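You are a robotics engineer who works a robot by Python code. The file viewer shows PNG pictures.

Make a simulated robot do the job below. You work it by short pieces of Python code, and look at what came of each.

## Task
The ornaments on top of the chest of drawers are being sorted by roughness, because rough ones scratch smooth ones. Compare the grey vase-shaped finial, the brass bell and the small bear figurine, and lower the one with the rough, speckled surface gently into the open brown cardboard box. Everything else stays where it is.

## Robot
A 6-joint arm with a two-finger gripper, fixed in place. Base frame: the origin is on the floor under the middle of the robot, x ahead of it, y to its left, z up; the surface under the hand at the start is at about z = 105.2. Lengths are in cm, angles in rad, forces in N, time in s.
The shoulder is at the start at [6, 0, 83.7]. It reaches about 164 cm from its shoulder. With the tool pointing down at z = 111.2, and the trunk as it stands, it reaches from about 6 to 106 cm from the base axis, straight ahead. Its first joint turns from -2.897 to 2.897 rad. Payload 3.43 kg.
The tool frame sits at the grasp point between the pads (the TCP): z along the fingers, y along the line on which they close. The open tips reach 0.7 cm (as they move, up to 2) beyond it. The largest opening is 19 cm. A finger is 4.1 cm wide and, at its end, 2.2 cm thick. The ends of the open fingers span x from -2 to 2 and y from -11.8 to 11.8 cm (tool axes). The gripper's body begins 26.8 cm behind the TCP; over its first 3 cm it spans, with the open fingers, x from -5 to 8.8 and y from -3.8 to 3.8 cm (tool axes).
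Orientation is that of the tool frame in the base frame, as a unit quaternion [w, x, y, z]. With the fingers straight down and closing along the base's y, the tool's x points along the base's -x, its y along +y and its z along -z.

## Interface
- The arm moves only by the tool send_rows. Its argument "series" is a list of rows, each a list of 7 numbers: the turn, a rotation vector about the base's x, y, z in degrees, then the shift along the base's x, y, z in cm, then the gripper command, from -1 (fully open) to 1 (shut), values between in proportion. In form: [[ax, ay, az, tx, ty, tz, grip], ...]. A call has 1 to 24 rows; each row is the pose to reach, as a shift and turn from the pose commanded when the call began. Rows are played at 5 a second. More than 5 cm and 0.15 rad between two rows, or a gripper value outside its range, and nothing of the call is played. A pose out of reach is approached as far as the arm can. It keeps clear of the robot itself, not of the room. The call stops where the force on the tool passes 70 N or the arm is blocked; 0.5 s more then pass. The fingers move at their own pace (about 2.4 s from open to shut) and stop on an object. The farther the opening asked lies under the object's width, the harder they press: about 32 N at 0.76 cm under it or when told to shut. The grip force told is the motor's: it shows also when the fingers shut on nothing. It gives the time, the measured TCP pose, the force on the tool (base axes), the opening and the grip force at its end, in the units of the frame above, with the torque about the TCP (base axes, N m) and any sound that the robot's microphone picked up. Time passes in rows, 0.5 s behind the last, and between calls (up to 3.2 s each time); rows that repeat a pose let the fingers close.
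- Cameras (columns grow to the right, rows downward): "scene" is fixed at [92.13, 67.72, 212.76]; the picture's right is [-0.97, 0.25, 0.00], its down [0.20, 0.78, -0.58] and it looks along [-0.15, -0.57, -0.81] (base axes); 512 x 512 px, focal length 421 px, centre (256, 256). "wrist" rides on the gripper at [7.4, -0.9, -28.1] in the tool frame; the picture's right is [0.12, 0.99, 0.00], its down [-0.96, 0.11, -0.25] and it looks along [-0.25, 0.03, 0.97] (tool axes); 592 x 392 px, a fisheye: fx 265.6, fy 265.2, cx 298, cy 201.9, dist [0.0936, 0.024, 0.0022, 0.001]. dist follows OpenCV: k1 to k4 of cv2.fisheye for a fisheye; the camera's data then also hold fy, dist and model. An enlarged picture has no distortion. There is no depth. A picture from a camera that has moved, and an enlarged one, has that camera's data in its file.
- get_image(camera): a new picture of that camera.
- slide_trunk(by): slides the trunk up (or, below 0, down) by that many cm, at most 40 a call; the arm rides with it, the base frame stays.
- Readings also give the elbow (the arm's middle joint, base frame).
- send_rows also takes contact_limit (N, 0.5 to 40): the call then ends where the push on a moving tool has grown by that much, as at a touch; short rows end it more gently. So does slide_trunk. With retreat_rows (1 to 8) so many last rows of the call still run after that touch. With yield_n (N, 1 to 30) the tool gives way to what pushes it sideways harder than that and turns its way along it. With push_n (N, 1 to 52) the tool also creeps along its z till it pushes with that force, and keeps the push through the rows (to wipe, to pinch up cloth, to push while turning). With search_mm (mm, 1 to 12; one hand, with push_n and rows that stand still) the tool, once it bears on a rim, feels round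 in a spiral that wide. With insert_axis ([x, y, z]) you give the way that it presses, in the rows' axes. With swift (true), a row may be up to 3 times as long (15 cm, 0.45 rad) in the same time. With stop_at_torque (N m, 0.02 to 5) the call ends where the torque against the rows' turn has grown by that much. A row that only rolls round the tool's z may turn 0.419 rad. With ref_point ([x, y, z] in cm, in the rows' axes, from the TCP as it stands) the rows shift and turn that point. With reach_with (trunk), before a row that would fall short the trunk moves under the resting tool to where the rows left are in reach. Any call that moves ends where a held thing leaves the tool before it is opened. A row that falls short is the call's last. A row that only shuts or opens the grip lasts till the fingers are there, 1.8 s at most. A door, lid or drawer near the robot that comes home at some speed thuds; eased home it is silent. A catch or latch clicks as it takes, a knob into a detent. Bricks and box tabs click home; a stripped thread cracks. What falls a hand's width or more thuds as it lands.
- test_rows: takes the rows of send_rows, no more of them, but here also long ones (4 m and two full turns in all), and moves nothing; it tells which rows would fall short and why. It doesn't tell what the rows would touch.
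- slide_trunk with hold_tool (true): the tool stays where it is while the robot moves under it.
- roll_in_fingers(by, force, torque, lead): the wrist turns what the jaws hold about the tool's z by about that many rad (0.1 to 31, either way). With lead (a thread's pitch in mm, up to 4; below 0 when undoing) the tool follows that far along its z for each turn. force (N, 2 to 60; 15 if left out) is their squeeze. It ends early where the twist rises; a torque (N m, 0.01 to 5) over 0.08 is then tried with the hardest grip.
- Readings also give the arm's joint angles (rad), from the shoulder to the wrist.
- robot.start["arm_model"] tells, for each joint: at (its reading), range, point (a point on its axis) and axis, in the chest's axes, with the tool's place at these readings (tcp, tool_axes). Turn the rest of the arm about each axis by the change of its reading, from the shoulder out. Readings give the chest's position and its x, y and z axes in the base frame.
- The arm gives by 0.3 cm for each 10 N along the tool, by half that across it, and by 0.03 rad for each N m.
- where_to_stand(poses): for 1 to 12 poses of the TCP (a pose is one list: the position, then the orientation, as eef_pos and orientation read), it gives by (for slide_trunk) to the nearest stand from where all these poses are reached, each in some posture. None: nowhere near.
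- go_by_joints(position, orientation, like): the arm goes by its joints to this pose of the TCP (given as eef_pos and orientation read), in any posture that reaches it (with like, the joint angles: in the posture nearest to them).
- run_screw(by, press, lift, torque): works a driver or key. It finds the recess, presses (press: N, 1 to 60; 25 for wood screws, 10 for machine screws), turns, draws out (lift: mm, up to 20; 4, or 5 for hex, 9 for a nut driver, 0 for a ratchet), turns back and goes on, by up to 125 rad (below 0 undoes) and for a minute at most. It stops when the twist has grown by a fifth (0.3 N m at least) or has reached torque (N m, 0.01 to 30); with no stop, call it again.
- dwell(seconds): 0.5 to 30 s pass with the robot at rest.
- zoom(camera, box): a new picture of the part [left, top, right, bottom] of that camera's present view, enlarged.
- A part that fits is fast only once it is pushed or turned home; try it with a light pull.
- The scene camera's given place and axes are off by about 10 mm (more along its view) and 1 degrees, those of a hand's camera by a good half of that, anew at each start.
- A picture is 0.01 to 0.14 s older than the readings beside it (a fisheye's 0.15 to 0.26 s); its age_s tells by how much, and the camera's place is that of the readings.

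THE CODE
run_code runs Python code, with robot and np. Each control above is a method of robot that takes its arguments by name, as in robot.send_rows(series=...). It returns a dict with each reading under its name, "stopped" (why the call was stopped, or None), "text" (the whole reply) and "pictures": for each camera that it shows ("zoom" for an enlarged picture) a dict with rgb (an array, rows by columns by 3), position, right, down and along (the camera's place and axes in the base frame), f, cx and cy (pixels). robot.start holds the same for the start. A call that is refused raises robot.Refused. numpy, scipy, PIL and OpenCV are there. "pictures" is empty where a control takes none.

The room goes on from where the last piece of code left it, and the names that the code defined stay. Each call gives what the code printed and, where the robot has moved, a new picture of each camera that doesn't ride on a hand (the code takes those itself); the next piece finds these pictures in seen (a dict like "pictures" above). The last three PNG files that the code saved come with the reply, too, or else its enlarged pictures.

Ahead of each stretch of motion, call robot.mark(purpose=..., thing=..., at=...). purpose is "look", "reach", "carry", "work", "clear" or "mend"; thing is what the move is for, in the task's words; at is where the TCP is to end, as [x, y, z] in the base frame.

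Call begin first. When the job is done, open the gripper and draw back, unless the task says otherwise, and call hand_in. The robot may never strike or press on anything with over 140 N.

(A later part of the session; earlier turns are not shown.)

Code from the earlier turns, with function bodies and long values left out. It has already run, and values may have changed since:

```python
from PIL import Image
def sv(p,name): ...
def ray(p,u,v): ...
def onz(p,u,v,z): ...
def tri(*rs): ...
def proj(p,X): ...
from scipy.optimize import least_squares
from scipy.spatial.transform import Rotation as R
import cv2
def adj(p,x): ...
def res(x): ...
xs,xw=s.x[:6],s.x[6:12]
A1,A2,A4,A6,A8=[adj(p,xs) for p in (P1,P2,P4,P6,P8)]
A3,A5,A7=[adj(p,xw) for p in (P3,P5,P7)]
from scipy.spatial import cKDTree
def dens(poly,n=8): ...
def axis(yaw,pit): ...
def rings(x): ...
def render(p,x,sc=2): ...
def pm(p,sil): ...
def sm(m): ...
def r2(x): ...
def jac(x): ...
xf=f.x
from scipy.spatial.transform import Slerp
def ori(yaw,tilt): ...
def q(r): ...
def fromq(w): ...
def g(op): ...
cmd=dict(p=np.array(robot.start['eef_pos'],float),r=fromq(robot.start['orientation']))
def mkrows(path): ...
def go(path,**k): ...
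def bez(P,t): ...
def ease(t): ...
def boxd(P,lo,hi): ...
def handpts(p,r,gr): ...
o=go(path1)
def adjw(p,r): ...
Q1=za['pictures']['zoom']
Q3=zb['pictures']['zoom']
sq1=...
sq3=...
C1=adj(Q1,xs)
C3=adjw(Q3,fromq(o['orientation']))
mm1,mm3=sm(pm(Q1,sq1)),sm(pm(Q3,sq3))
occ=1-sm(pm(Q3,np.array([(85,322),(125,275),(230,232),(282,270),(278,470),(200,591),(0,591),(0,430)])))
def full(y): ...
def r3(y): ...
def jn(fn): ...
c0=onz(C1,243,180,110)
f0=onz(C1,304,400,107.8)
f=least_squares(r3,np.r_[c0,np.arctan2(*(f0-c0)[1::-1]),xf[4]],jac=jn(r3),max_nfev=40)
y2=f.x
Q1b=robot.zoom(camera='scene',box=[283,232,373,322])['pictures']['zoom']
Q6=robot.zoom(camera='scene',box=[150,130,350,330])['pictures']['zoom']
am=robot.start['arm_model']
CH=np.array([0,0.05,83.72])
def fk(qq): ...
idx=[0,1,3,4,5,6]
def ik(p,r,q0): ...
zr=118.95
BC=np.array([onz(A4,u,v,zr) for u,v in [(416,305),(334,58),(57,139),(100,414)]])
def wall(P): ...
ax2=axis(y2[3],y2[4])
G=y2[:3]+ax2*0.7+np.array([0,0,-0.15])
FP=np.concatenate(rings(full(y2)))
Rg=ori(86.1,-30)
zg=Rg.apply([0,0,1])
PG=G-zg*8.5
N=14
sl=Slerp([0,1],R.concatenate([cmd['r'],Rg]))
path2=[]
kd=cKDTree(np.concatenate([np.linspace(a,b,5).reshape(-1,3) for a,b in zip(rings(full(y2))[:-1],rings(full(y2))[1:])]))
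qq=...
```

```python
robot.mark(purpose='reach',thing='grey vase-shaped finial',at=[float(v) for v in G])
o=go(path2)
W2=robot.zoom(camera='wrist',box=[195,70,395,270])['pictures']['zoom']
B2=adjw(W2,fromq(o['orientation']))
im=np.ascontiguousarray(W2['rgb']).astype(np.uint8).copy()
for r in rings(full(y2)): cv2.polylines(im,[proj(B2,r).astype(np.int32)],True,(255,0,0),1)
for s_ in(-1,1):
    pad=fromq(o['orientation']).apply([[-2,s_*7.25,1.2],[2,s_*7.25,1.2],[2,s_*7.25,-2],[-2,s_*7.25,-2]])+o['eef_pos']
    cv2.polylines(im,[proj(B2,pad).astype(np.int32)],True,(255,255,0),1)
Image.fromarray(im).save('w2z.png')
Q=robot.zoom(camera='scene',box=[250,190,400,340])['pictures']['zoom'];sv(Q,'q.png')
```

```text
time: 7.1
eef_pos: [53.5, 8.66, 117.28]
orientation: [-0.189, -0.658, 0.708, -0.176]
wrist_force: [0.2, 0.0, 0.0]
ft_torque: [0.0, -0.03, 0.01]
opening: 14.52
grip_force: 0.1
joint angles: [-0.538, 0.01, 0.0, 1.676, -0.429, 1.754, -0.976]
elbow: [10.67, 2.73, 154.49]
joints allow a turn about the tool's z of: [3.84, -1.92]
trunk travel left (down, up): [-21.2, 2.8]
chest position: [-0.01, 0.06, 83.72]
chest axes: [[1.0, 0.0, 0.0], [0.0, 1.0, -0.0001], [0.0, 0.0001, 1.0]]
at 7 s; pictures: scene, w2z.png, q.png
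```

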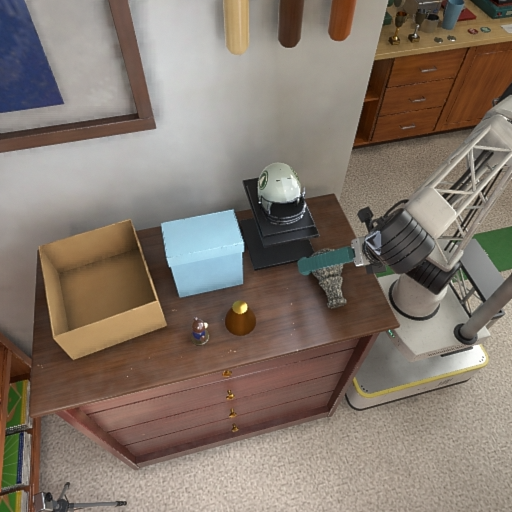

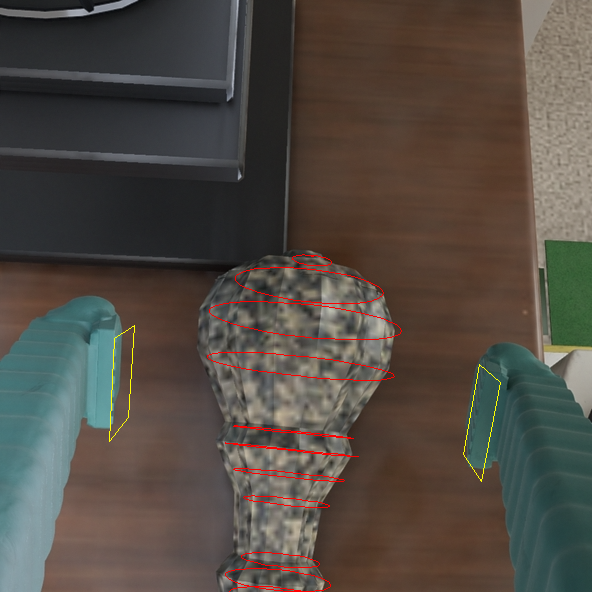

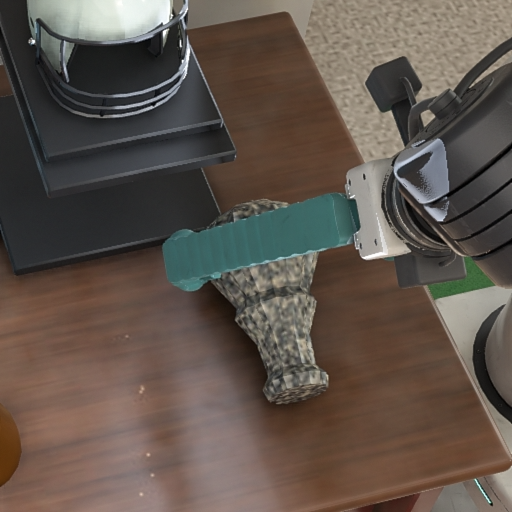

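```python
N=9
path3=[(PG+(G-PG)*ease(i/N),Rg,g(14.5)) for i in range(1,N+1)]+[(G,Rg,g(12.5)),(G,Rg,g(11)),(G,Rg,1.0)]
o=go(path3)
W3=robot.zoom(camera='wrist',box=[195,100,395,300])['pictures']['zoom'];sv(W3,'w3.png')
Q=robot.zoom(camera='scene',box=[250,190,400,340])['pictures']['zoom'];sv(Q,'q.png')
```

```text
time: 11.7
eef_pos: [53.36, 4.22, 109.91]
orientation: [-0.188, -0.658, 0.707, -0.175]
wrist_force: [0.7, -0.6, 0.9]
mean force: [0.1, -0.24, 0.16]
ft_torque: [-0.07, 0.09, 0.05]
opening: 10.05
grip_force: 30.6
joint angles: [-0.469, -0.009, 0.0, 1.841, -0.442, 1.595, -0.976]
elbow: [9.79, 2.15, 154.67]
joints allow a turn about the tool's z of: [3.84, -1.92]
trunk travel left (down, up): [-21.2, 2.8]
chest position: [-0.02, 0.06, 83.72]
chest axes: [[1.0, 0.0, 0.0], [0.0, 1.0, -0.0001], [0.0, 0.0001, 1.0]]
at 12 s; pictures: scene, w3.png, q.png
```

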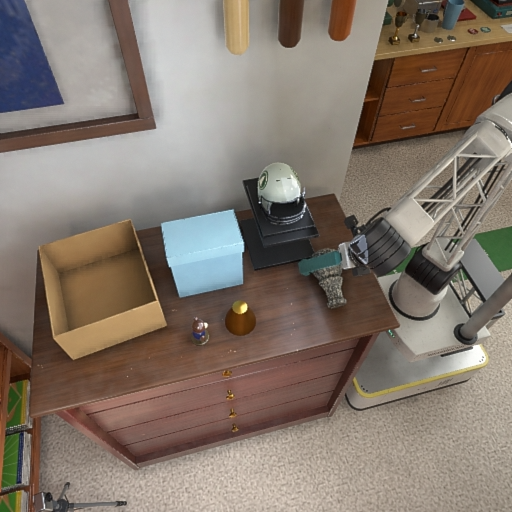

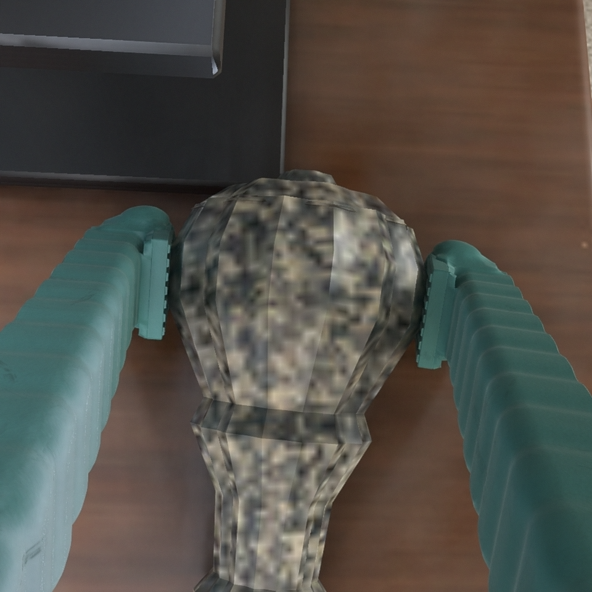

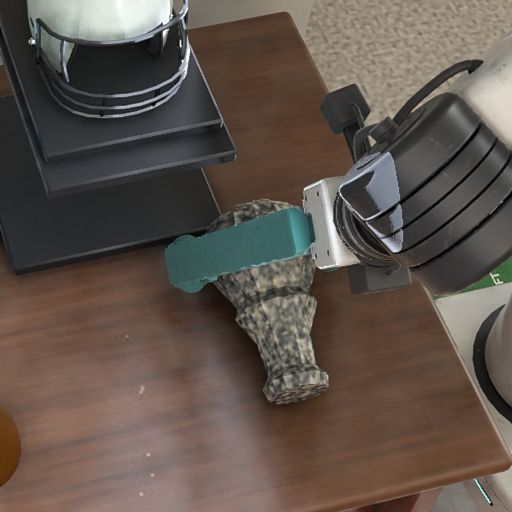

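```python
Tp=np.array([119.3,-4.0,G[2]+0.3])
robot.mark(purpose='carry',thing='grey vase-shaped finial',at=[float(v) for v in Tp])
LF=np.array([54.5,11.5,117.5]);N=9
path4=[(bez([G,G+[0,1.0,3],LF],ease(i/N)),Rg,1.0) for i in range(1,N+1)]
o=go(path4)
W4=robot.zoom(camera='wrist',box=[195,100,395,300])['pictures']['zoom'];sv(W4,'w4.png')
Q=robot.zoom(camera='scene',box=[250,190,400,340])['pictures']['zoom'];sv(Q,'q.png')
```

```text
time: 14.0
eef_pos: [54.61, 11.48, 117.64]
orientation: [-0.187, -0.659, 0.707, -0.176]
wrist_force: [-0.1, 0.0, -5.5]
ft_torque: [0.1, 0.02, -0.01]
opening: 10.05
grip_force: 28.8
joint angles: [-0.571, 0.045, 0.0, 1.63, -0.419, 1.778, -0.953]
elbow: [12.47, 4.06, 154.46]
joints allow a turn about the tool's z of: [3.84, -1.92]
trunk travel left (down, up): [-21.2, 2.8]
chest position: [-0.01, 0.06, 83.72]
chest axes: [[1.0, 0.0, -0.0001], [0.0, 1.0, -0.0001], [0.0001, 0.0001, 1.0]]
at 14 s; pictures: scene, w4.png, q.png
```

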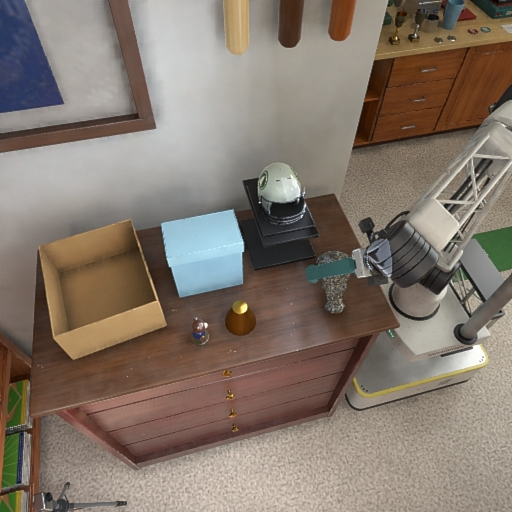

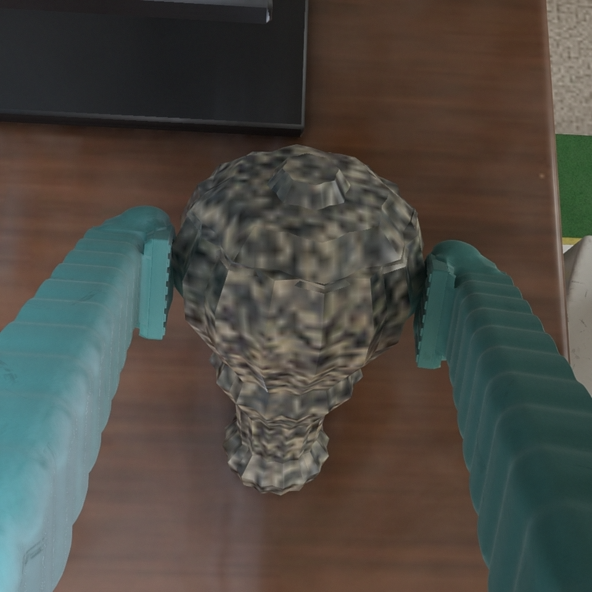

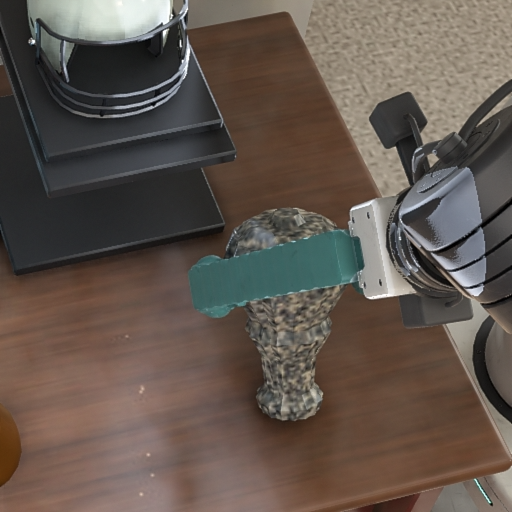

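```python
sw=np.array([(300,145),(354,157),(393,183),(417,212),(424,262),(412,315),(398,345),(361,373),(352,397),(323,420),(328,455),(319,472),(301,488),(280,494),(246,484),(227,462),(224,436),(236,418),(235,402),(217,380),(212,350),(185,320),(174,255),(187,197),(218,168),(260,151)])
ssn=np.array([(285,208),(318,212),(340,230),(346,262),(340,290),(329,316),(332,331),(318,352),(313,380),(323,392),(322,408),(307,418),(280,420),(261,412),(256,396),(264,385),(259,350),(245,331),(247,310),(230,285),(225,252),(235,228),(258,213)])
D1=adj(Q,xs)
Rn=fromq(o['orientation'])
D3=adjw(W4,Rn);D3['cx']=D3['cx']-8;D3['cy']=D3['cy']-3
n1,n3=sm(pm(Q,ssn)),sm(pm(W4,sw))
oc=1-sm(pm(Q,np.array([(190,262),(352,226),(368,290),(195,320)])))
def r4(y): return np.r_[(sm(render(D1,full(y)))-n1)*oc*1.5,(sm(render(D3,full(y)))-n3)]
f=least_squares(r4,np.r_[54.5,11,117.6,np.radians(86),np.radians(52)],jac=jn(r4),max_nfev=40)
y3=f.x;print(f.cost,y3[:3].round(2),np.degrees(y3[3:]).round(1),'lowest',np.concatenate(rings(full(y3)))[:,2].min())
print('bulb centre in tool frame now',Rn.inv().apply(y3[:3]-o['eef_pos']).round(2),'at grasp',Rn.inv().apply(y2[:3]-[53.36,4.22,109.91]).round(2))
for p,nm in((D1,'f1.png'),(D3,'f3.png')):
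    im=np.ascontiguousarray(p['rgb']).astype(np.uint8).copy()
    for r in rings(full(y3)): cv2.polylines(im,[proj(p,r).astype(np.int32)],True,(255,0,0),1)
    Image.fromarray(im).save(nm)
W5=robot.zoom(camera='wrist',box=[195,100,395,300])['pictures']['zoom'];sv(W5,'w5.png')
```

```text
26.284275 [ 54.53  10.16 117.7 ] [88.2 58.5] lowest 105.16666995155208
bulb centre in tool frame now [ 1.17 -0.02  0.61] at grasp [0.57 0.12 0.12]
at 14 s; pictures: f1.png, f3.png, w5.png
```

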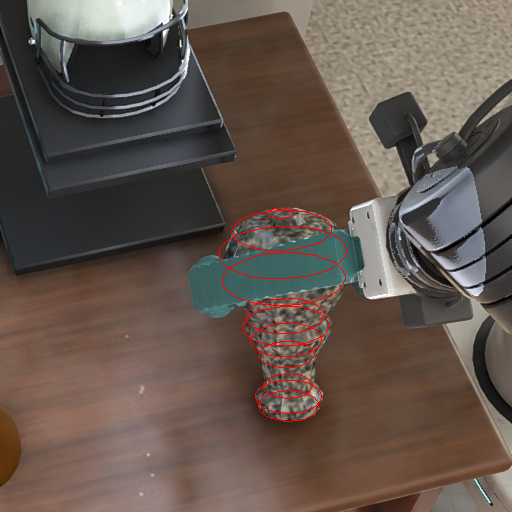

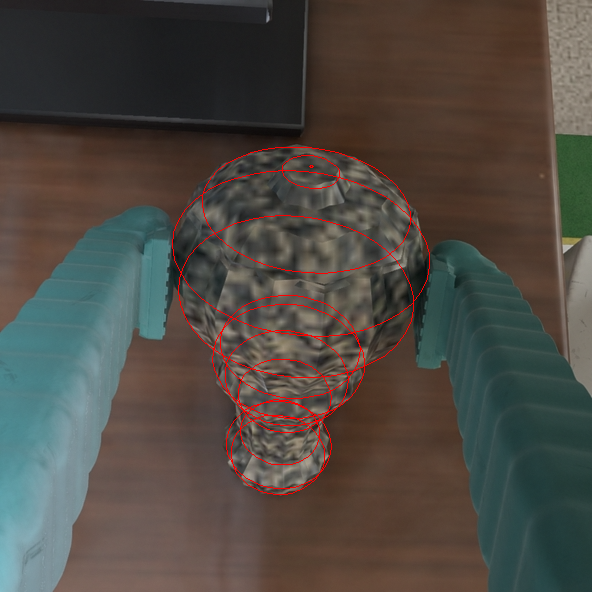

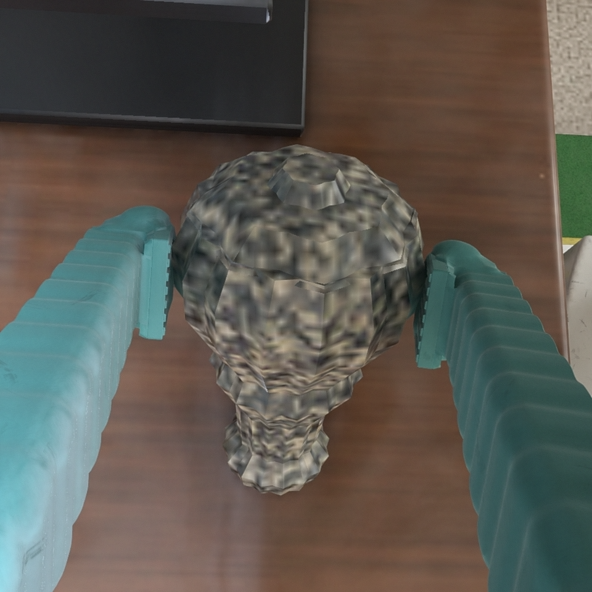

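```python
HT=np.array([1.6,0,0.0])  # hinge in the tool frame
def finpts(p,r,yaw,pit):
    h=p+r.apply(HT);a=axis(np.radians(yaw),np.radians(pit))
    rg=rings(full(np.r_[h+a*0.7,np.radians(yaw),np.radians(pit)]))
    return np.concatenate([np.linspace(u,v,3).reshape(-1,3) for u,v in zip(rg[:-1],rg[1:])])
YAW=141
HV=np.array([112.6,0.6,135.3])
CP=[cmd['p'],[54.8,17.5,120],[56,16,139],[85,15,136],[103,15,136.5],HV]
tt=np.linspace(0,1,500);cv_=np.array([bez(CP,t) for t in tt]);al=np.r_[0,np.cumsum(np.linalg.norm(np.diff(cv_,axis=0),axis=1))]
N=24
v=np.array([min(1,ease(min(1,(i+1.3)/8.0)),ease(min(1,(N-i)/6.0))) for i in range(N)]);sacc=np.cumsum(v)/v.sum()
path5=[];qq=np.array(o['joint angles']);pp=cmd['p']
for s_ in sacc:
    p=bez(CP,np.interp(s_*al[-1],al,tt));u=float(np.clip((s_-0.06)/0.94,0,1));u=0.5*u+0.5*ease(u)
    yw=86.1+(YAW-86.1)*u;r=ori(yw,-(30+16*u));path5.append((p,r,1.0))
    P=np.concatenate([handpts(p,r,g(10))]+[finpts(p,r,yw,pt) for pt in(60,80,89.9,105)]);qq,e=ik(p,r,qq)
    print(p.round(1),'step',np.linalg.norm(p-pp).round(1),'plate',boxd(P,[55.3,-25,118],[72,1,135]).round(1),'blue',boxd(P,[77.5,-10,105],[97.6,2.3,126]).round(1),'orn',boxd(P,[77,8,105],[96,18,115]).round(1),'low',P[:,2].min().round(1),qq.round(2),round(e,1));pp=p
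print(robot.test_rows(series=mkrows(path5))['text'])
```

```text
[ 54.5  11.7 117.6] step 0.3 plate 4.2 blue 16.8 orn 14.9 low 104.3 [-0.58  0.05  0.    1.63 -0.42  1.78 -0.95] 0.0
[ 54.6  12.4 118.1] step 0.8 plate 4.8 blue 17.0 orn 14.9 low 104.8 [-0.58  0.05  0.    1.61 -0.42  1.79 -0.95] 0.0
[ 54.8  13.3 119.1] step 1.4 plate 5.7 blue 17.2 orn 14.8 low 105.8 [-0.6   0.06  0.    1.58 -0.42  1.82 -0.94] 0.0
[ 55.3  14.2 121. ] step 2.2 plate 6.7 blue 17.2 orn 14.5 low 107.7 [-0.6   0.08  0.    1.53 -0.42  1.86 -0.96] 0.0
[ 56.5  15.  123.5] step 2.9 plate 7.4 blue 16.6 orn 14.1 low 110.2 [-0.61  0.1   0.    1.46 -0.44  1.9  -1.  ] 0.0
[ 58.6  15.4 126.2] step 3.4 plate 7.6 blue 15.3 orn 13.7 low 112.9 [-0.61  0.12  0.    1.37 -0.47  1.94 -1.06] 0.0
[ 61.5  15.6 128.7] step 3.8 plate 7.3 blue 13.8 orn 12.8 low 115.4 [-0.6   0.16  0.    1.29 -0.5   1.97 -1.14] 0.0
[ 64.8  15.6 130.7] step 3.9 plate 7.3 blue 12.3 orn 9.8 low 117.5 [-0.59  0.2   0.    1.2  -0.54  1.98 -1.23] 0.0
[ 68.4  15.5 132.3] step 3.9 plate 7.2 blue 9.4 orn 7.2 low 119.0 [-0.58  0.24  0.    1.13 -0.58  1.98 -1.33] 0.0
[ 72.1  15.3 133.4] step 3.9 plate 7.1 blue 6.9 orn 5.9 low 120.2 [-0.56  0.27  0.    1.06 -0.62  1.97 -1.42] 0.0
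[ 75.9  15.  134.3] step 3.9 plate 8.1 blue 5.6 orn 6.2 low 121.2 [-0.55  0.3   0.    1.   -0.65  1.94 -1.52] 0.0
[ 79.7  14.6 135. ] step 3.9 plate 8.4 blue 5.3 orn 6.8 low 121.8 [-0.53  0.33  0.    0.95 -0.68  1.91 -1.61] 0.0
[ 83.5  14.1 135.5] step 3.9 plate 9.4 blue 5.0 orn 7.3 low 122.3 [-0.51  0.36  0.    0.91 -0.7   1.86 -1.69] 0.0
[ 87.4  13.5 135.8] step 3.9 plate 12.0 blue 4.5 orn 7.7 low 122.7 [-0.49  0.38  0.    0.87 -0.71  1.81 -1.77] 0.0
[ 91.2  12.8 136. ] step 3.9 plate 15.0 blue 4.0 orn 7.9 low 122.9 [-0.47  0.41  0.    0.84 -0.72  1.76 -1.85] 0.0
[ 95.   11.9 136. ] step 3.9 plate 18.0 blue 3.2 orn 8.0 low 123.0 [-0.44  0.43  0.    0.82 -0.72  1.7  -1.92] 0.0
[ 98.7  10.7 136. ] step 3.9 plate 20.8 blue 3.6 orn 8.3 low 123.0 [-0.41  0.44  0.    0.8  -0.71  1.63 -1.99] 0.0
[102.3   9.3 136. ] step 3.9 plate 23.4 blue 5.5 orn 9.1 low 123.0 [-0.37  0.46  0.    0.78 -0.7   1.57 -2.06] 0.0
[105.7   7.4 135.8] step 3.9 plate 25.5 blue 6.7 orn 10.5 low 122.8 [-0.34  0.48  0.    0.76 -0.68  1.51 -2.12] 0.0
[108.6   5.2 135.7] step 3.6 plate 27.1 blue 6.9 orn 11.8 low 122.7 [-0.3   0.49  0.    0.75 -0.66  1.46 -2.18] 0.0
[110.6   3.2 135.5] step 2.9 plate 28.0 blue 7.3 orn 13.1 low 122.5 [-0.27  0.5   0.    0.74 -0.64  1.42 -2.23] 0.0
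[111.9   1.7 135.4] step 1.9 plate 27.8 blue 7.9 orn 14.1 low 122.4 [-0.24  0.51  0.    0.74 -0.63  1.39 -2.26] 0.0
[112.4   0.8 135.3] step 1.0 plate 27.7 blue 8.2 orn 14.6 low 122.4 [-0.23  0.51  0.    0.74 -0.62  1.38 -2.27] 0.0
[112.6   0.6 135.3] step 0.3 plate 27.7 blue 8.3 orn 14.8 low 122.3 [-0.23  0.51  0.    0.74 -0.62  1.37 -2.27] 0.0
every row is in reach
at 14 s; pictures: scene
```

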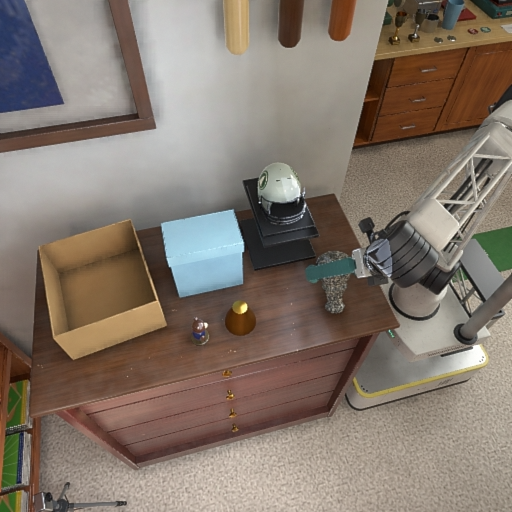

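```python
CP=[cmd['p'],[54.8,18,120],[57,17,138],[85,16,135.5],[104,16,136.5],HV]
cv_=np.array([bez(CP,t) for t in tt]);al=np.r_[0,np.cumsum(np.linalg.norm(np.diff(cv_,axis=0),axis=1))]
path5=[];qq=np.array(o['joint angles']);mx=0
for s_ in sacc:
    p=bez(CP,np.interp(s_*al[-1],al,tt));u=float(np.clip((s_-0.03)/0.97,0,1));u=u+0.35*u*(1-u)
    r=ori(86.1+(YAW-86.1)*u,-(30+16*u));path5.append((p,r,1.0));qq,e=ik(p,r,qq);mx=max(mx,qq[5])
tr=robot.test_rows(series=mkrows(path5))['text'];print(mx,tr)
assert 'every row is in reach' in tr
robot.mark(purpose='carry',thing='grey vase-shaped finial',at=[120.5,-6.0,109.8])
o=go(path5)
W6=robot.zoom(camera='wrist',box=[195,100,395,300])['pictures']['zoom'];sv(W6,'w6.png')
w=robot.get_image(camera='wrist')['pictures']['wrist'];sv(w,'w6f.png')
Q=robot.zoom(camera='scene',box=[20,190,190,360])['pictures']['zoom'];sv(Q,'q.png')
```

```text
1.9150559031809515 every row is in reach
time: 19.2
eef_pos: [112.59, 0.81, 135.33]
orientation: [0.13, 0.868, -0.309, 0.366]
wrist_force: [-0.1, 0.9, -7.6]
ft_torque: [0.05, 0.07, 0.01]
opening: 9.99
grip_force: 28.7
joint angles: [-0.229, 0.515, 0.0, 0.719, -0.613, 1.386, -2.279]
elbow: [43.92, 8.73, 143.12]
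joints allow a turn about the tool's z of: [5.236, -0.698]
trunk travel left (down, up): [-21.2, 2.8]
chest position: [0.01, 0.06, 83.72]
chest axes: [[1.0, 0.0, -0.0004], [0.0, 1.0, -0.0001], [0.0004, 0.0001, 1.0]]
at 19 s; pictures: scene, w6.png, w6f.png, q.png
```

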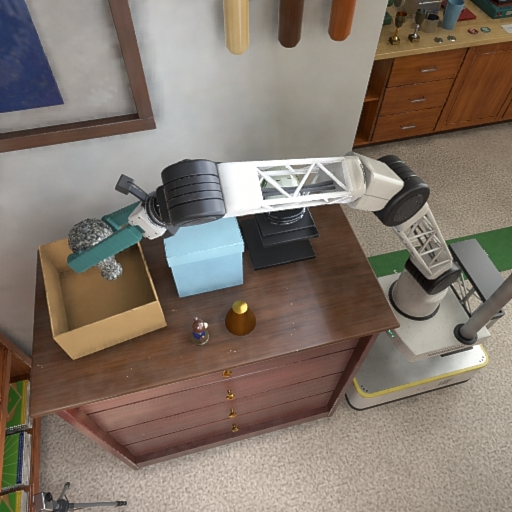

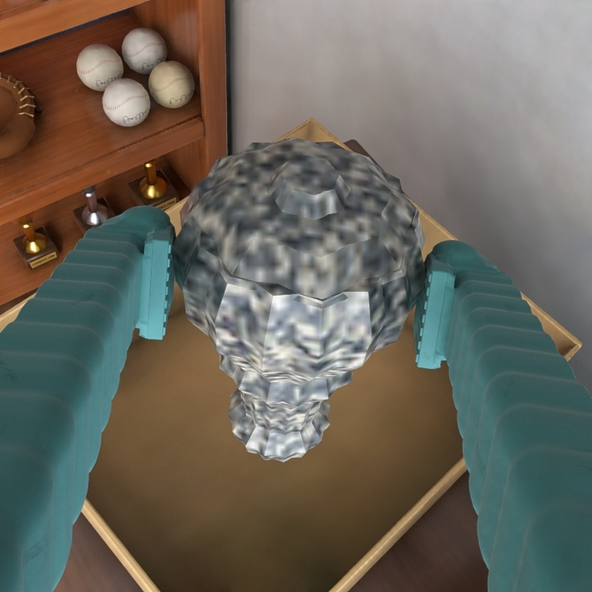

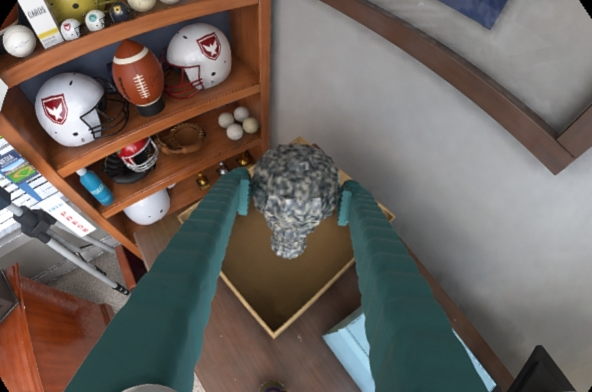

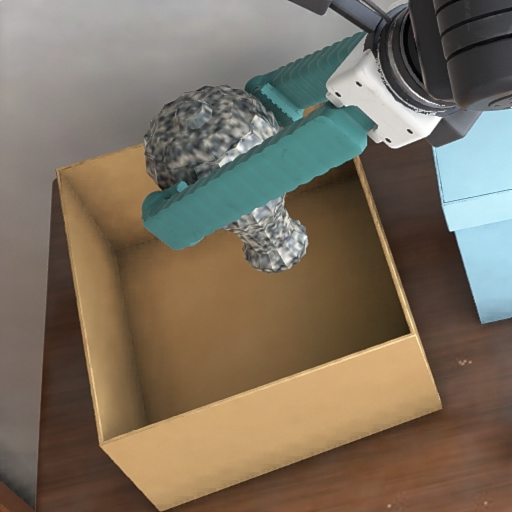

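```python
sw=np.array([(296,138),(332,144),(367,155),(398,179),(417,208),(425,250),(413,305),(397,341),(362,361),(349,384),(329,400),(329,424),(320,443),(303,456),(283,461),(262,458),(242,447),(231,424),(230,405),(238,387),(220,367),(213,346),(186,312),(173,255),(188,197),(218,161),(252,145)])
ssn=np.array([(226,85),(252,95),(272,112),(283,140),(281,190),(285,208),(303,227),(308,240),(303,260),(290,269),(270,272),(252,267),(243,252),(243,242),(225,229),(190,210),(160,188),(147,170),(144,140),(160,111),(185,93),(205,86)])
D1=adj(Q,xs);Rn=fromq(o['orientation'])
D3=adjw(W6,Rn);D3['cx']=D3['cx']-8;D3['cy']=D3['cy']-3
n1,n3=sm(pm(Q,ssn)),sm(pm(W6,sw))
oc=1-sm(pm(Q,np.array([(140,195),(185,182),(325,105),(365,150),(180,252)])))
f=least_squares(r4,np.r_[113.7,0,135.7,np.radians(141),np.radians(80)],jac=jn(r4),max_nfev=40)
y4=f.x;print(f.cost,y4[:3].round(2),np.degrees(y4[3:]).round(1),'lowest',np.concatenate(rings(full(y4)))[:,2].min())
print('bulb centre in tool frame now',Rn.inv().apply(y4[:3]-o['eef_pos']).round(2),'axis',Rn.inv().apply(axis(*y4[3:])).round(3))
print('rim corners',onz(D3,311,117,zr).round(1),onz(D3,582,345,zr).round(1))
print(tri(ray(D3,311,117),ray(A4,57,139)),tri(ray(D3,582,345),ray(A4,334,58)))
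for p,nm in((D1,'f1.png'),(D3,'f3.png')):
    im=np.ascontiguousarray(p['rgb']).astype(np.uint8).copy()
    for r in rings(full(y4)): cv2.polylines(im,[proj(p,r).astype(np.int32)],True,(255,0,0),1)
    cv2.polylines(im,[proj(p,BC).astype(np.int32)],True,(0,255,255),1)
    for P in proj(p,handpts(np.array(o['eef_pos']),Rn,g(10))[:80]): cv2.circle(im,tuple(int(a) for a in P),2,(255,255,0),-1)
    Image.fromarray(im).save(nm)
```

```text
138.4134 [113.87  -0.18 135.88] [147.9  80.8] lowest 122.46191858365658
bulb centre in tool frame now [ 1.52 -0.04  0.78] axis [-0.817  0.02   0.576]
rim corners [133.  -16.2 119. ] [107.2 -20.  119. ]
(array([131.44, -14.77, 120.56]), [0.39, 0.39]) (array([107.21, -22.36, 115.9 ]), [0.39, 0.39])
at 19 s; pictures: f1.png, f3.png
```

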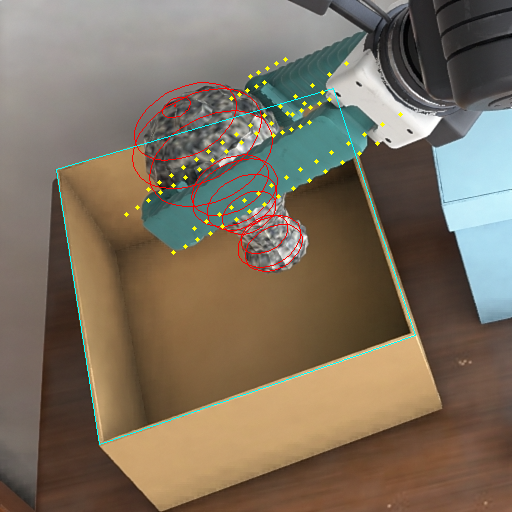

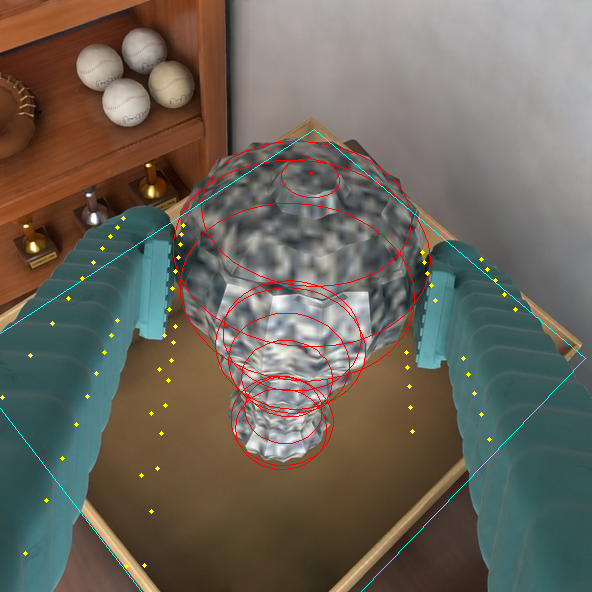

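```python
W7=robot.zoom(camera='wrist',box=[160,120,400,360])['pictures']['zoom']
E7=adjw(W7,Rn);k=W7['f']/W6['f'];E7['cx']-=8*k;E7['cy']-=3*k
BC0=np.array([onz(A4,u,v,zr) for u,v in [(416,305),(334,58),(57,139),(100,414)]])
BC=BC0+[0.9,-0.3,0]
im=np.ascontiguousarray(W7['rgb']).astype(np.uint8).copy()
cv2.polylines(im,[proj(E7,BC).astype(np.int32)],True,(0,255,255),1)
def handpts(p,r,gr):
    op=(1-gr)*9.5;pts=[]
    for s_ in(-1,1):
        for u in np.linspace(0,1,30):
            for x_ in(-2.2,2.2):
                for th in(0,2.4+2.5*u):
                    pts.append([x_,s_*((op/2)*(1-u)+0.5*u+th),1.7-29*u])
    for x_ in(-5,9.5):
        for y_ in(-4,0,4): pts.append([x_,y_,-26.5])
    return r.apply(pts)+p
for P in proj(E7,handpts(np.array(o['eef_pos']),Rn,g(10))[np.r_[0:60,120:180]]): cv2.circle(im,tuple(int(a) for a in P),1,(255,255,0),-1)
Image.fromarray(im).save('w7.png')
HT=np.array([1.9,0,0.3]);FL=105.7
def laypose(Eo,yaw,tilt,pit):
    d=-np.array([np.cos(np.radians(yaw)),np.sin(np.radians(yaw)),0]);ph=np.radians(pit+10)
    h=np.r_[Eo,FL]+14.1*(np.cos(ph)*d+[0,0,np.sin(ph)]);r=ori(yaw,-tilt)
    return h-r.apply(HT),r
for yaw in(135,141,148):
    best=None
    pts=[]
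    for pit in(68,55,40,25,11.6):
        p,r=laypose([0,0],yaw,30,pit);pts+=[handpts(p,r,g(10)),finpts(p,r,yaw,pit)]
    pts.append(handpts(p,r,g(13)));pts=np.concatenate(pts)
    for ex in np.arange(106,116,0.25):
        for ey in np.arange(-3,6,0.25):
            wv=wall(pts+[ex,ey,0]);sc=np.sum(1/np.maximum(wv,0.01)**2)
            if best is None or sc<best[0]: best=(sc,ex,ey,wv.round(1))
    print(yaw,best)
    for pit in(66,11.6):
        p,r=laypose(best[1:3],yaw,30,pit);qq,e=ik(p,r,o['joint angles']);pp=fk(qq)[2];u=(pp[2]-pp[1])/np.linalg.norm(pp[2]-pp[1])
        print('  ',p.round(1),qq.round(2),round(e,2),'elbow',pp[3].round(1),'edge',np.linalg.norm(np.cross(np.array([37.3,3,105.2])-pp[1],u)).round(1))
```

```text
135 (np.float64(1.0222265850658572), np.float64(112.5), np.float64(1.75), array([1.5, 3.7, 1.5, 3.6]))
   [113.6   0.6 118.7] [-0.16  0.63  0.    0.71 -0.42  1.49 -2.23] 0.0 elbow [ 50.8   7.4 138.2] edge 12.9
   [120.5  -6.3 110.2] [-0.08  0.72  0.    0.7  -0.4   1.38 -2.26] 0.0 elbow [ 56.    4.2 133.8] edge 9.5
141 (np.float64(1.1643294276861675), np.float64(112.25), np.float64(1.0), array([1.5, 3.2, 1.3, 3.8]))
   [113.5  -0.  118.7] [-0.14  0.58  0.    0.8  -0.38  1.4  -2.32] 0.0 elbow [ 48.5   6.1 140.2] edge 14.5
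   [121.   -6.1 110.2] [-0.07  0.69  0.    0.75 -0.36  1.31 -2.37] 0.0 elbow [ 54.8   3.4 135.1] edge 10.5
148 (np.float64(1.0901641173263323), np.float64(111.75), np.float64(0.75), array([1.5, 3.5, 1.5, 3.5]))
   [ 1.131e+02 -1.000e-01  1.187e+02] [-0.12  0.54  0.    0.88 -0.33  1.32 -2.45] 0.0 elbow [ 46.    4.9 142.1] edge 16.1
   [121.3  -5.2 110.2] [-0.06  0.66  0.    0.81 -0.31  1.24 -2.49] 0.0 elbow [ 53.3   2.8 136.5] edge 11.6
at 19 s; pictures: w7.png
```

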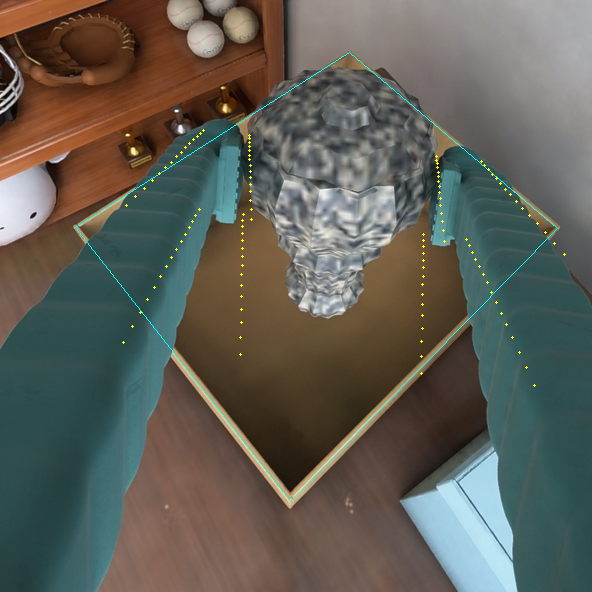

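```python
Z=robot.zoom(camera='scene',box=[230,110,490,370])['pictures']['zoom'];AZ=adj(Z,xs)
def elbowpts(qq,rad=7.5,hl=8.5):
    pp=fk(qq)[2];n_=np.array([np.sin(qq[0]),np.cos(qq[0]),0]);e1=np.array([np.cos(qq[0]),-np.sin(qq[0]),0]);t=np.linspace(0,2*np.pi,36)
    return [pp[3]+n_*l+rad*(np.outer(np.cos(t),e1)+np.outer(np.sin(t),[0,0,1])) for l in(-hl,0,hl)]
im=np.ascontiguousarray(Z['rgb']).astype(np.uint8).copy()
for r in elbowpts(np.array(o['joint angles'])): cv2.polylines(im,[proj(AZ,r).astype(np.int32)],True,(255,0,0),1)
Image.fromarray(im).save('el.png')
print('mask',tri(ray(A6,395,148),ray(A7,298,202)),tri(ray(A6,335,186),ray(A7,374,320)),'holes',tri(ray(A6,355,124),ray(A7,259,320)),tri(ray(A6,334,100),ray(A7,181,352)))
for yaw,tf in((148,40),(153,38),(153,40),(158,38)):
    best=None;pts=[]
    prof=[(68,30),(55,30+(tf-30)*.3),(40,30+(tf-30)*.6),(25,30+(tf-30)*.85),(11.6,tf)]
    for pit,tl in prof:
        p,r=laypose([0,0],yaw,tl,pit);pts+=[handpts(p,r,g(10)),finpts(p,r,yaw,pit)]
    pts.append(handpts(p,r,g(12.5)));pts=np.concatenate(pts)
    for ex in np.arange(108,116,0.25):
        for ey in np.arange(-3,4,0.25):
            wv=wall(pts+[ex,ey,0]);sc=np.sum(1/np.maximum(wv,0.01)**2)
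            if best is None or sc<best[0]: best=(sc,ex,ey,wv.round(1))
    print(yaw,tf,best)
    for pit,tl in prof:
        p,r=laypose(best[1:3],yaw,tl,pit);qq,e=ik(p,r,o['joint angles']);pp=fk(qq)[2];u=(pp[2]-pp[1])/np.linalg.norm(pp[2]-pp[1])
        EP=np.concatenate(elbowpts(qq))
        print('  ',p.round(1),qq.round(2),'elbow',pp[3].round(1),'edge',np.linalg.norm(np.cross(np.array([37.3,3,105.2])-pp[1],u)).round(1),'helmet',(np.linalg.norm(EP-[63.5,-12,128.5],axis=1).min()-6.5).round(1),boxd(EP,[57,-12,122],[70,-2,130]).round(1))
```

```text
mask (array([ 57.48,  -9.58, 129.56]), [0.03, 0.03]) (array([ 64.17,  -6.41, 127.9 ]), [0.97, 0.97]) holes (array([ 62.15, -10.05, 133.7 ]), [0.02, 0.02]) (array([ 63.62, -13.01, 134.74]), [0.02, 0.02])
148 40 (np.float64(1.0652368825100127), np.float64(111.75), np.float64(0.75), array([1.5, 3.6, 1.5, 3.5]))
   [1.127e+02 1.000e-01 1.188e+02] [-0.12  0.53  0.    0.89 -0.33  1.31 -2.44] elbow [ 45.5   5.  142.4] edge 16.3 helmet 10.6 8.7
   [115.3  -1.5 117.7] [-0.12  0.54  0.    0.92 -0.37  1.24 -2.42] elbow [ 46.1   4.7 142. ] edge 16.0 helmet 9.9 8.1
   [118.   -3.1 115.6] [-0.11  0.55  0.    0.97 -0.41  1.14 -2.4 ] elbow [ 46.7   4.4 141.7] edge 15.7 helmet 9.2 7.5
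   [120.1  -4.5 112.8] [-0.1   0.56  0.    1.03 -0.46  1.04 -2.36] elbow [ 47.2   4.1 141.3] edge 15.4 helmet 8.6 7.0
   [121.5  -5.3 109.9] [-0.09  0.56  0.    1.09 -0.5   0.96 -2.31] elbow [ 47.6   4.  141. ] edge 15.1 helmet 8.1 6.5
153 38 (np.float64(0.9125673259134374), np.float64(111.5), np.float64(0.25), array([1.6, 3.6, 1.7, 3.6]))
   [112.5  -0.3 118.8] [-0.1   0.5   0.    0.94 -0.29  1.26 -2.54] elbow [ 44.1   4.  143.4] edge 17.2 helmet 11.7 10.6
   [115.2  -1.7 117.7] [-0.09  0.52  0.    0.95 -0.31  1.2  -2.53] elbow [ 45.2   3.7 142.7] edge 16.6 helmet 10.5 9.4
   [118.   -3.1 115.7] [-0.08  0.54  0.    0.97 -0.34  1.12 -2.52] elbow [ 46.2   3.4 142. ] edge 16.0 helmet 9.3 8.2
   [120.3  -4.2 112.9] [-0.08  0.55  0.    1.02 -0.37  1.03 -2.49] elbow [ 47.    3.2 141.5] edge 15.5 helmet 8.3 7.3
   [121.7  -4.9 110. ] [-0.07  0.56  0.    1.07 -0.4   0.96 -2.46] elbow [ 47.6   3.  141.1] edge 15.2 helmet 7.6 6.7
153 40 (np.float64(0.9246479101200996), np.float64(111.5), np.float64(0.25), array([1.6, 3.6, 1.6, 3.6]))
   [112.5  -0.3 118.8] [-0.1   0.5   0.    0.94 -0.29  1.26 -2.54] elbow [ 44.1   4.  143.4] edge 17.2 helmet 11.7 10.6
   [115.2  -1.7 117.7] [-0.1   0.51  0.    0.96 -0.32  1.18 -2.53] elbow [ 44.7   3.8 143. ] edge 16.8 helmet 11.0 9.8
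   [118.   -3.1 115.6] [-0.09  0.53  0.    1.01 -0.36  1.08 -2.5 ] elbow [ 45.5   3.5 142.5] edge 16.4 helmet 10.1 9.1
   [120.3  -4.2 112.8] [-0.08  0.54  0.    1.07 -0.4   0.98 -2.46] elbow [ 46.1   3.3 142.1] edge 16.1 helmet 9.4 8.4
   [121.7  -5.  109.9] [-0.08  0.55  0.    1.12 -0.44  0.9  -2.42] elbow [ 46.6   3.2 141.8] edge 15.8 helmet 8.7 7.8
158 38 (np.float64(0.7390669193234337), np.float64(111.25), np.float64(0.0), array([1.8, 4.1, 1.9, 3.6]))
   [112.3  -0.4 118.8] [-0.08  0.48  0.    0.98 -0.24  1.22 -2.64] elbow [ 42.9   3.1 144.2] edge 17.9 helmet 12.8 12.1
   [115.1  -1.6 117.7] [-0.08  0.5   0.    0.98 -0.26  1.15 -2.64] elbow [ 44.    2.9 143.5] edge 17.3 helmet 11.5 10.8
   [118.   -2.7 115.7] [-0.07  0.52  0.    1.01 -0.29  1.07 -2.62] elbow [ 45.2   2.7 142.8] edge 16.6 helmet 10.1 9.5
   [120.4  -3.7 112.9] [-0.06  0.54  0.    1.05 -0.31  0.98 -2.6 ] elbow [ 46.1   2.5 142.2] edge 16.1 helmet 9.1 8.5
   [121.8  -4.3 110. ] [-0.06  0.55  0.    1.1  -0.34  0.91 -2.57] elbow [ 46.8   2.4 141.7] edge 15.7 helmet 8.3 7.7
at 19 s; pictures: el.png
```

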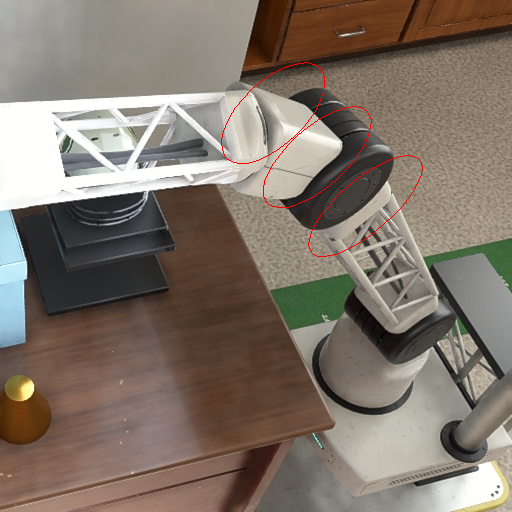

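```python
YAW2=158;T1=np.array([112.4,-0.4,120.4]);N=14;path6=[];p0=cmd['p'].copy();qq=np.array(o['joint angles'])
for i in range(1,N+1):
    t=ease(i/N);p=p0+(T1-p0)*t;yw=YAW+(YAW2-YAW)*t;r=ori(yw,-(46-16*t));path6.append((p,r,1.0))
    P=np.concatenate([handpts(p,r,g(10))]+[finpts(p,r,yw,pt) for pt in(81-18*t,85)]);qq,e=ik(p,r,qq)
    assert wall(P).min()>1.2,(i,wall(P))
print(wall(P),P[:,2].min())
tr=robot.test_rows(series=mkrows(path6))['text'];assert 'every row is in reach' in tr
o=go(path6)
W8=robot.zoom(camera='wrist',box=[195,100,395,300])['pictures']['zoom'];sv(W8,'w8.png')
w=robot.get_image(camera='wrist')['pictures']['wrist'];sv(w,'w8f.png')
Q=robot.zoom(camera='scene',box=[20,190,190,360])['pictures']['zoom'];sv(Q,'q.png')
```

```text
[ 1.57002051 12.30819446 11.17599854  3.78274227] 107.03902495394964
time: 22.4
eef_pos: [112.5, -0.34, 120.57]
orientation: [0.05, 0.948, -0.186, 0.254]
wrist_force: [0.3, 0.3, -6.8]
ft_torque: [-0.01, -0.02, -0.01]
opening: 9.99
grip_force: 29.4
joint angles: [-0.086, 0.49, 0.0, 0.927, -0.243, 1.258, -2.648]
elbow: [43.26, 3.14, 143.9]
joints allow a turn about the tool's z of: [5.585, -0.349]
trunk travel left (down, up): [-21.2, 2.8]
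chest position: [-0.0, 0.06, 83.72]
chest axes: [[1.0, 0.0, -0.0003], [0.0, 1.0, -0.0001], [0.0003, 0.0001, 1.0]]
at 22 s; pictures: scene, w8.png, w8f.png, q.png
```

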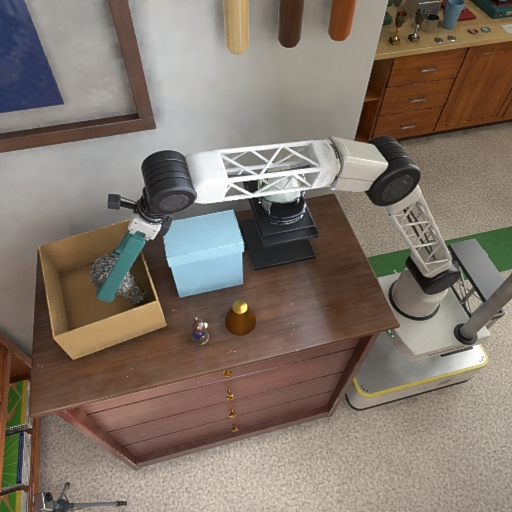

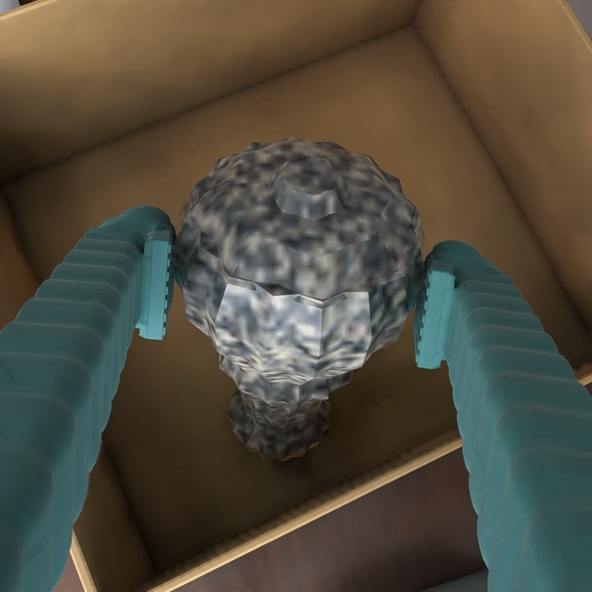

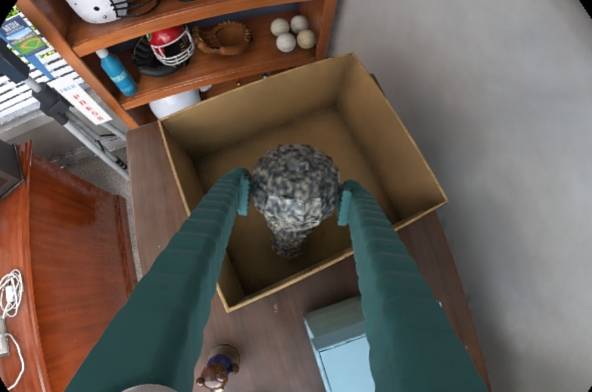

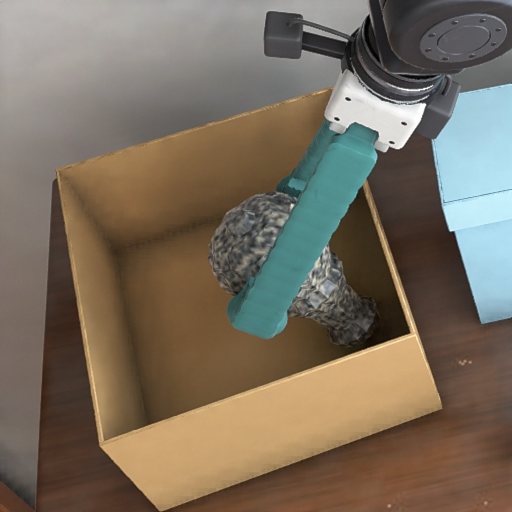

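```python
dd=-np.array([np.cos(np.radians(YAW2)),np.sin(np.radians(YAW2)),0])
p0=cmd['p'].copy();r0=cmd['r']
o=go([(p0+np.array([0,0,-0.2])*i,r0,1.0) for i in range(1,15)],contact_limit=2.5)
W9=robot.zoom(camera='wrist',box=[195,100,395,300])['pictures']['zoom'];sv(W9,'w9.png')
Q=robot.zoom(camera='scene',box=[20,190,190,360])['pictures']['zoom'];sv(Q,'q.png')
```

```text
time: 25.1
eef_pos: [112.5, -0.26, 118.54]
orientation: [0.05, 0.948, -0.186, 0.253]
wrist_force: [0.0, -1.0, -5.9]
ft_torque: [0.0, 0.07, -0.02]
opening: 9.99
grip_force: 29.0
joint angles: [-0.086, 0.485, 0.0, 0.976, -0.246, 1.218, -2.635]
elbow: [43.22, 3.26, 143.89]
joints allow a turn about the tool's z of: [5.585, -0.349]
trunk travel left (down, up): [-21.2, 2.8]
chest position: [-0.0, 0.06, 83.72]
chest axes: [[1.0, 0.0, -0.0003], [0.0, 1.0, -0.0001], [0.0003, 0.0001, 1.0]]
stopped in row 11: the force on the tool changed by as much as was asked; the commanded pose now lies on the row's line, as far along as the tool got
at 25 s; pictures: scene, w9.png, q.png
```

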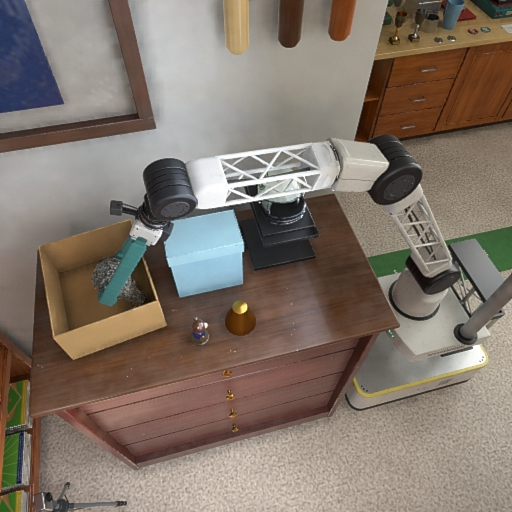

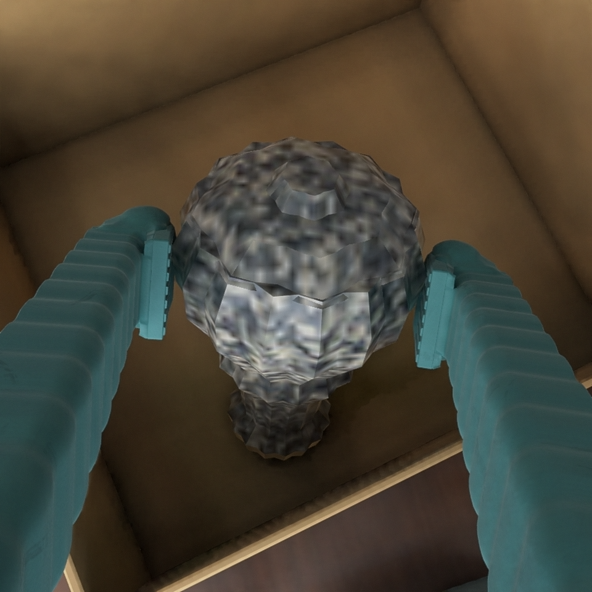

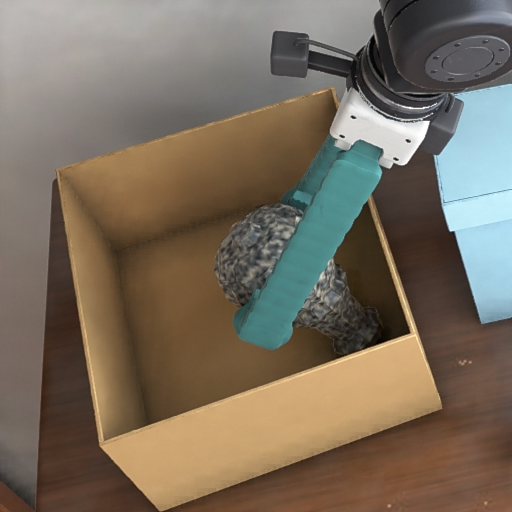

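```python
cmd['p']=np.array([112.4,-0.4,118.5]);cmd['r']=r0
H0=cmd['p']+r0.apply(HT);ph0=np.radians(74.5);rho=14.1
E0=H0-rho*(np.cos(ph0)*dd+[0,0,np.sin(ph0)]);print(E0)
N=20;path7=[]
for i in range(1,N+1):
    t=i/N;ph=ph0+(np.radians(27.5)-ph0)*t;tl=30+8*t;r=ori(YAW2,-tl)
    h=E0+(rho+0.12*np.sin(np.pi*t))*(np.cos(ph)*dd+[0,0,np.sin(ph)]);p=h-r.apply(HT);path7.append((p,r,1.0))
    P=np.concatenate([handpts(p,r,g(10)),finpts(p,r,YAW2,np.degrees(ph)-10)])
    assert wall(P).min()>1.2,(i,wall(P))
print(p,wall(P))
o=go(path7,contact_limit=6)
if o['stopped'] is None:
    p0=cmd['p'].copy();r1=cmd['r']
    o=go([(p0+(np.array([0,0,-0.18])+dd*0.07)*i,r1,1.0) for i in range(1,13)],contact_limit=3.5)
W9=robot.zoom(camera='wrist',box=[175,80,415,320])['pictures']['zoom'];sv(W9,'w9.png')
Q=robot.zoom(camera='scene',box=[20,190,190,360])['pictures']['zoom'];sv(Q,'q.png')
```

```text
[110.57102523   0.33895377 105.60300299]
[120.60772914  -3.71613783 111.18030486] [3.97517214 5.88437172 3.67893884 5.30838492]
time: 26.6
eef_pos: [113.83, -0.95, 118.28]
orientation: [0.051, 0.946, -0.185, 0.262]
wrist_force: [1.4, -0.2, -1.7]
ft_torque: [0.05, 0.02, 0.01]
opening: 9.99
grip_force: 28.6
joint angles: [-0.08, 0.496, 0.0, 0.967, -0.251, 1.197, -2.639]
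elbow: [43.78, 2.72, 143.52]
joints allow a turn about the tool's z of: [5.585, -0.349]
trunk travel left (down, up): [-21.2, 2.8]
chest position: [-0.0, 0.06, 83.71]
chest axes: [[1.0, 0.0001, -0.0003], [-0.0001, 1.0, -0.0001], [0.0003, 0.0001, 1.0]]
stopped in row 4: the force on the tool changed by as much as was asked; the commanded pose now lies on the row's line, as far along as the tool got
at 27 s; pictures: scene, w9.png, q.png
```

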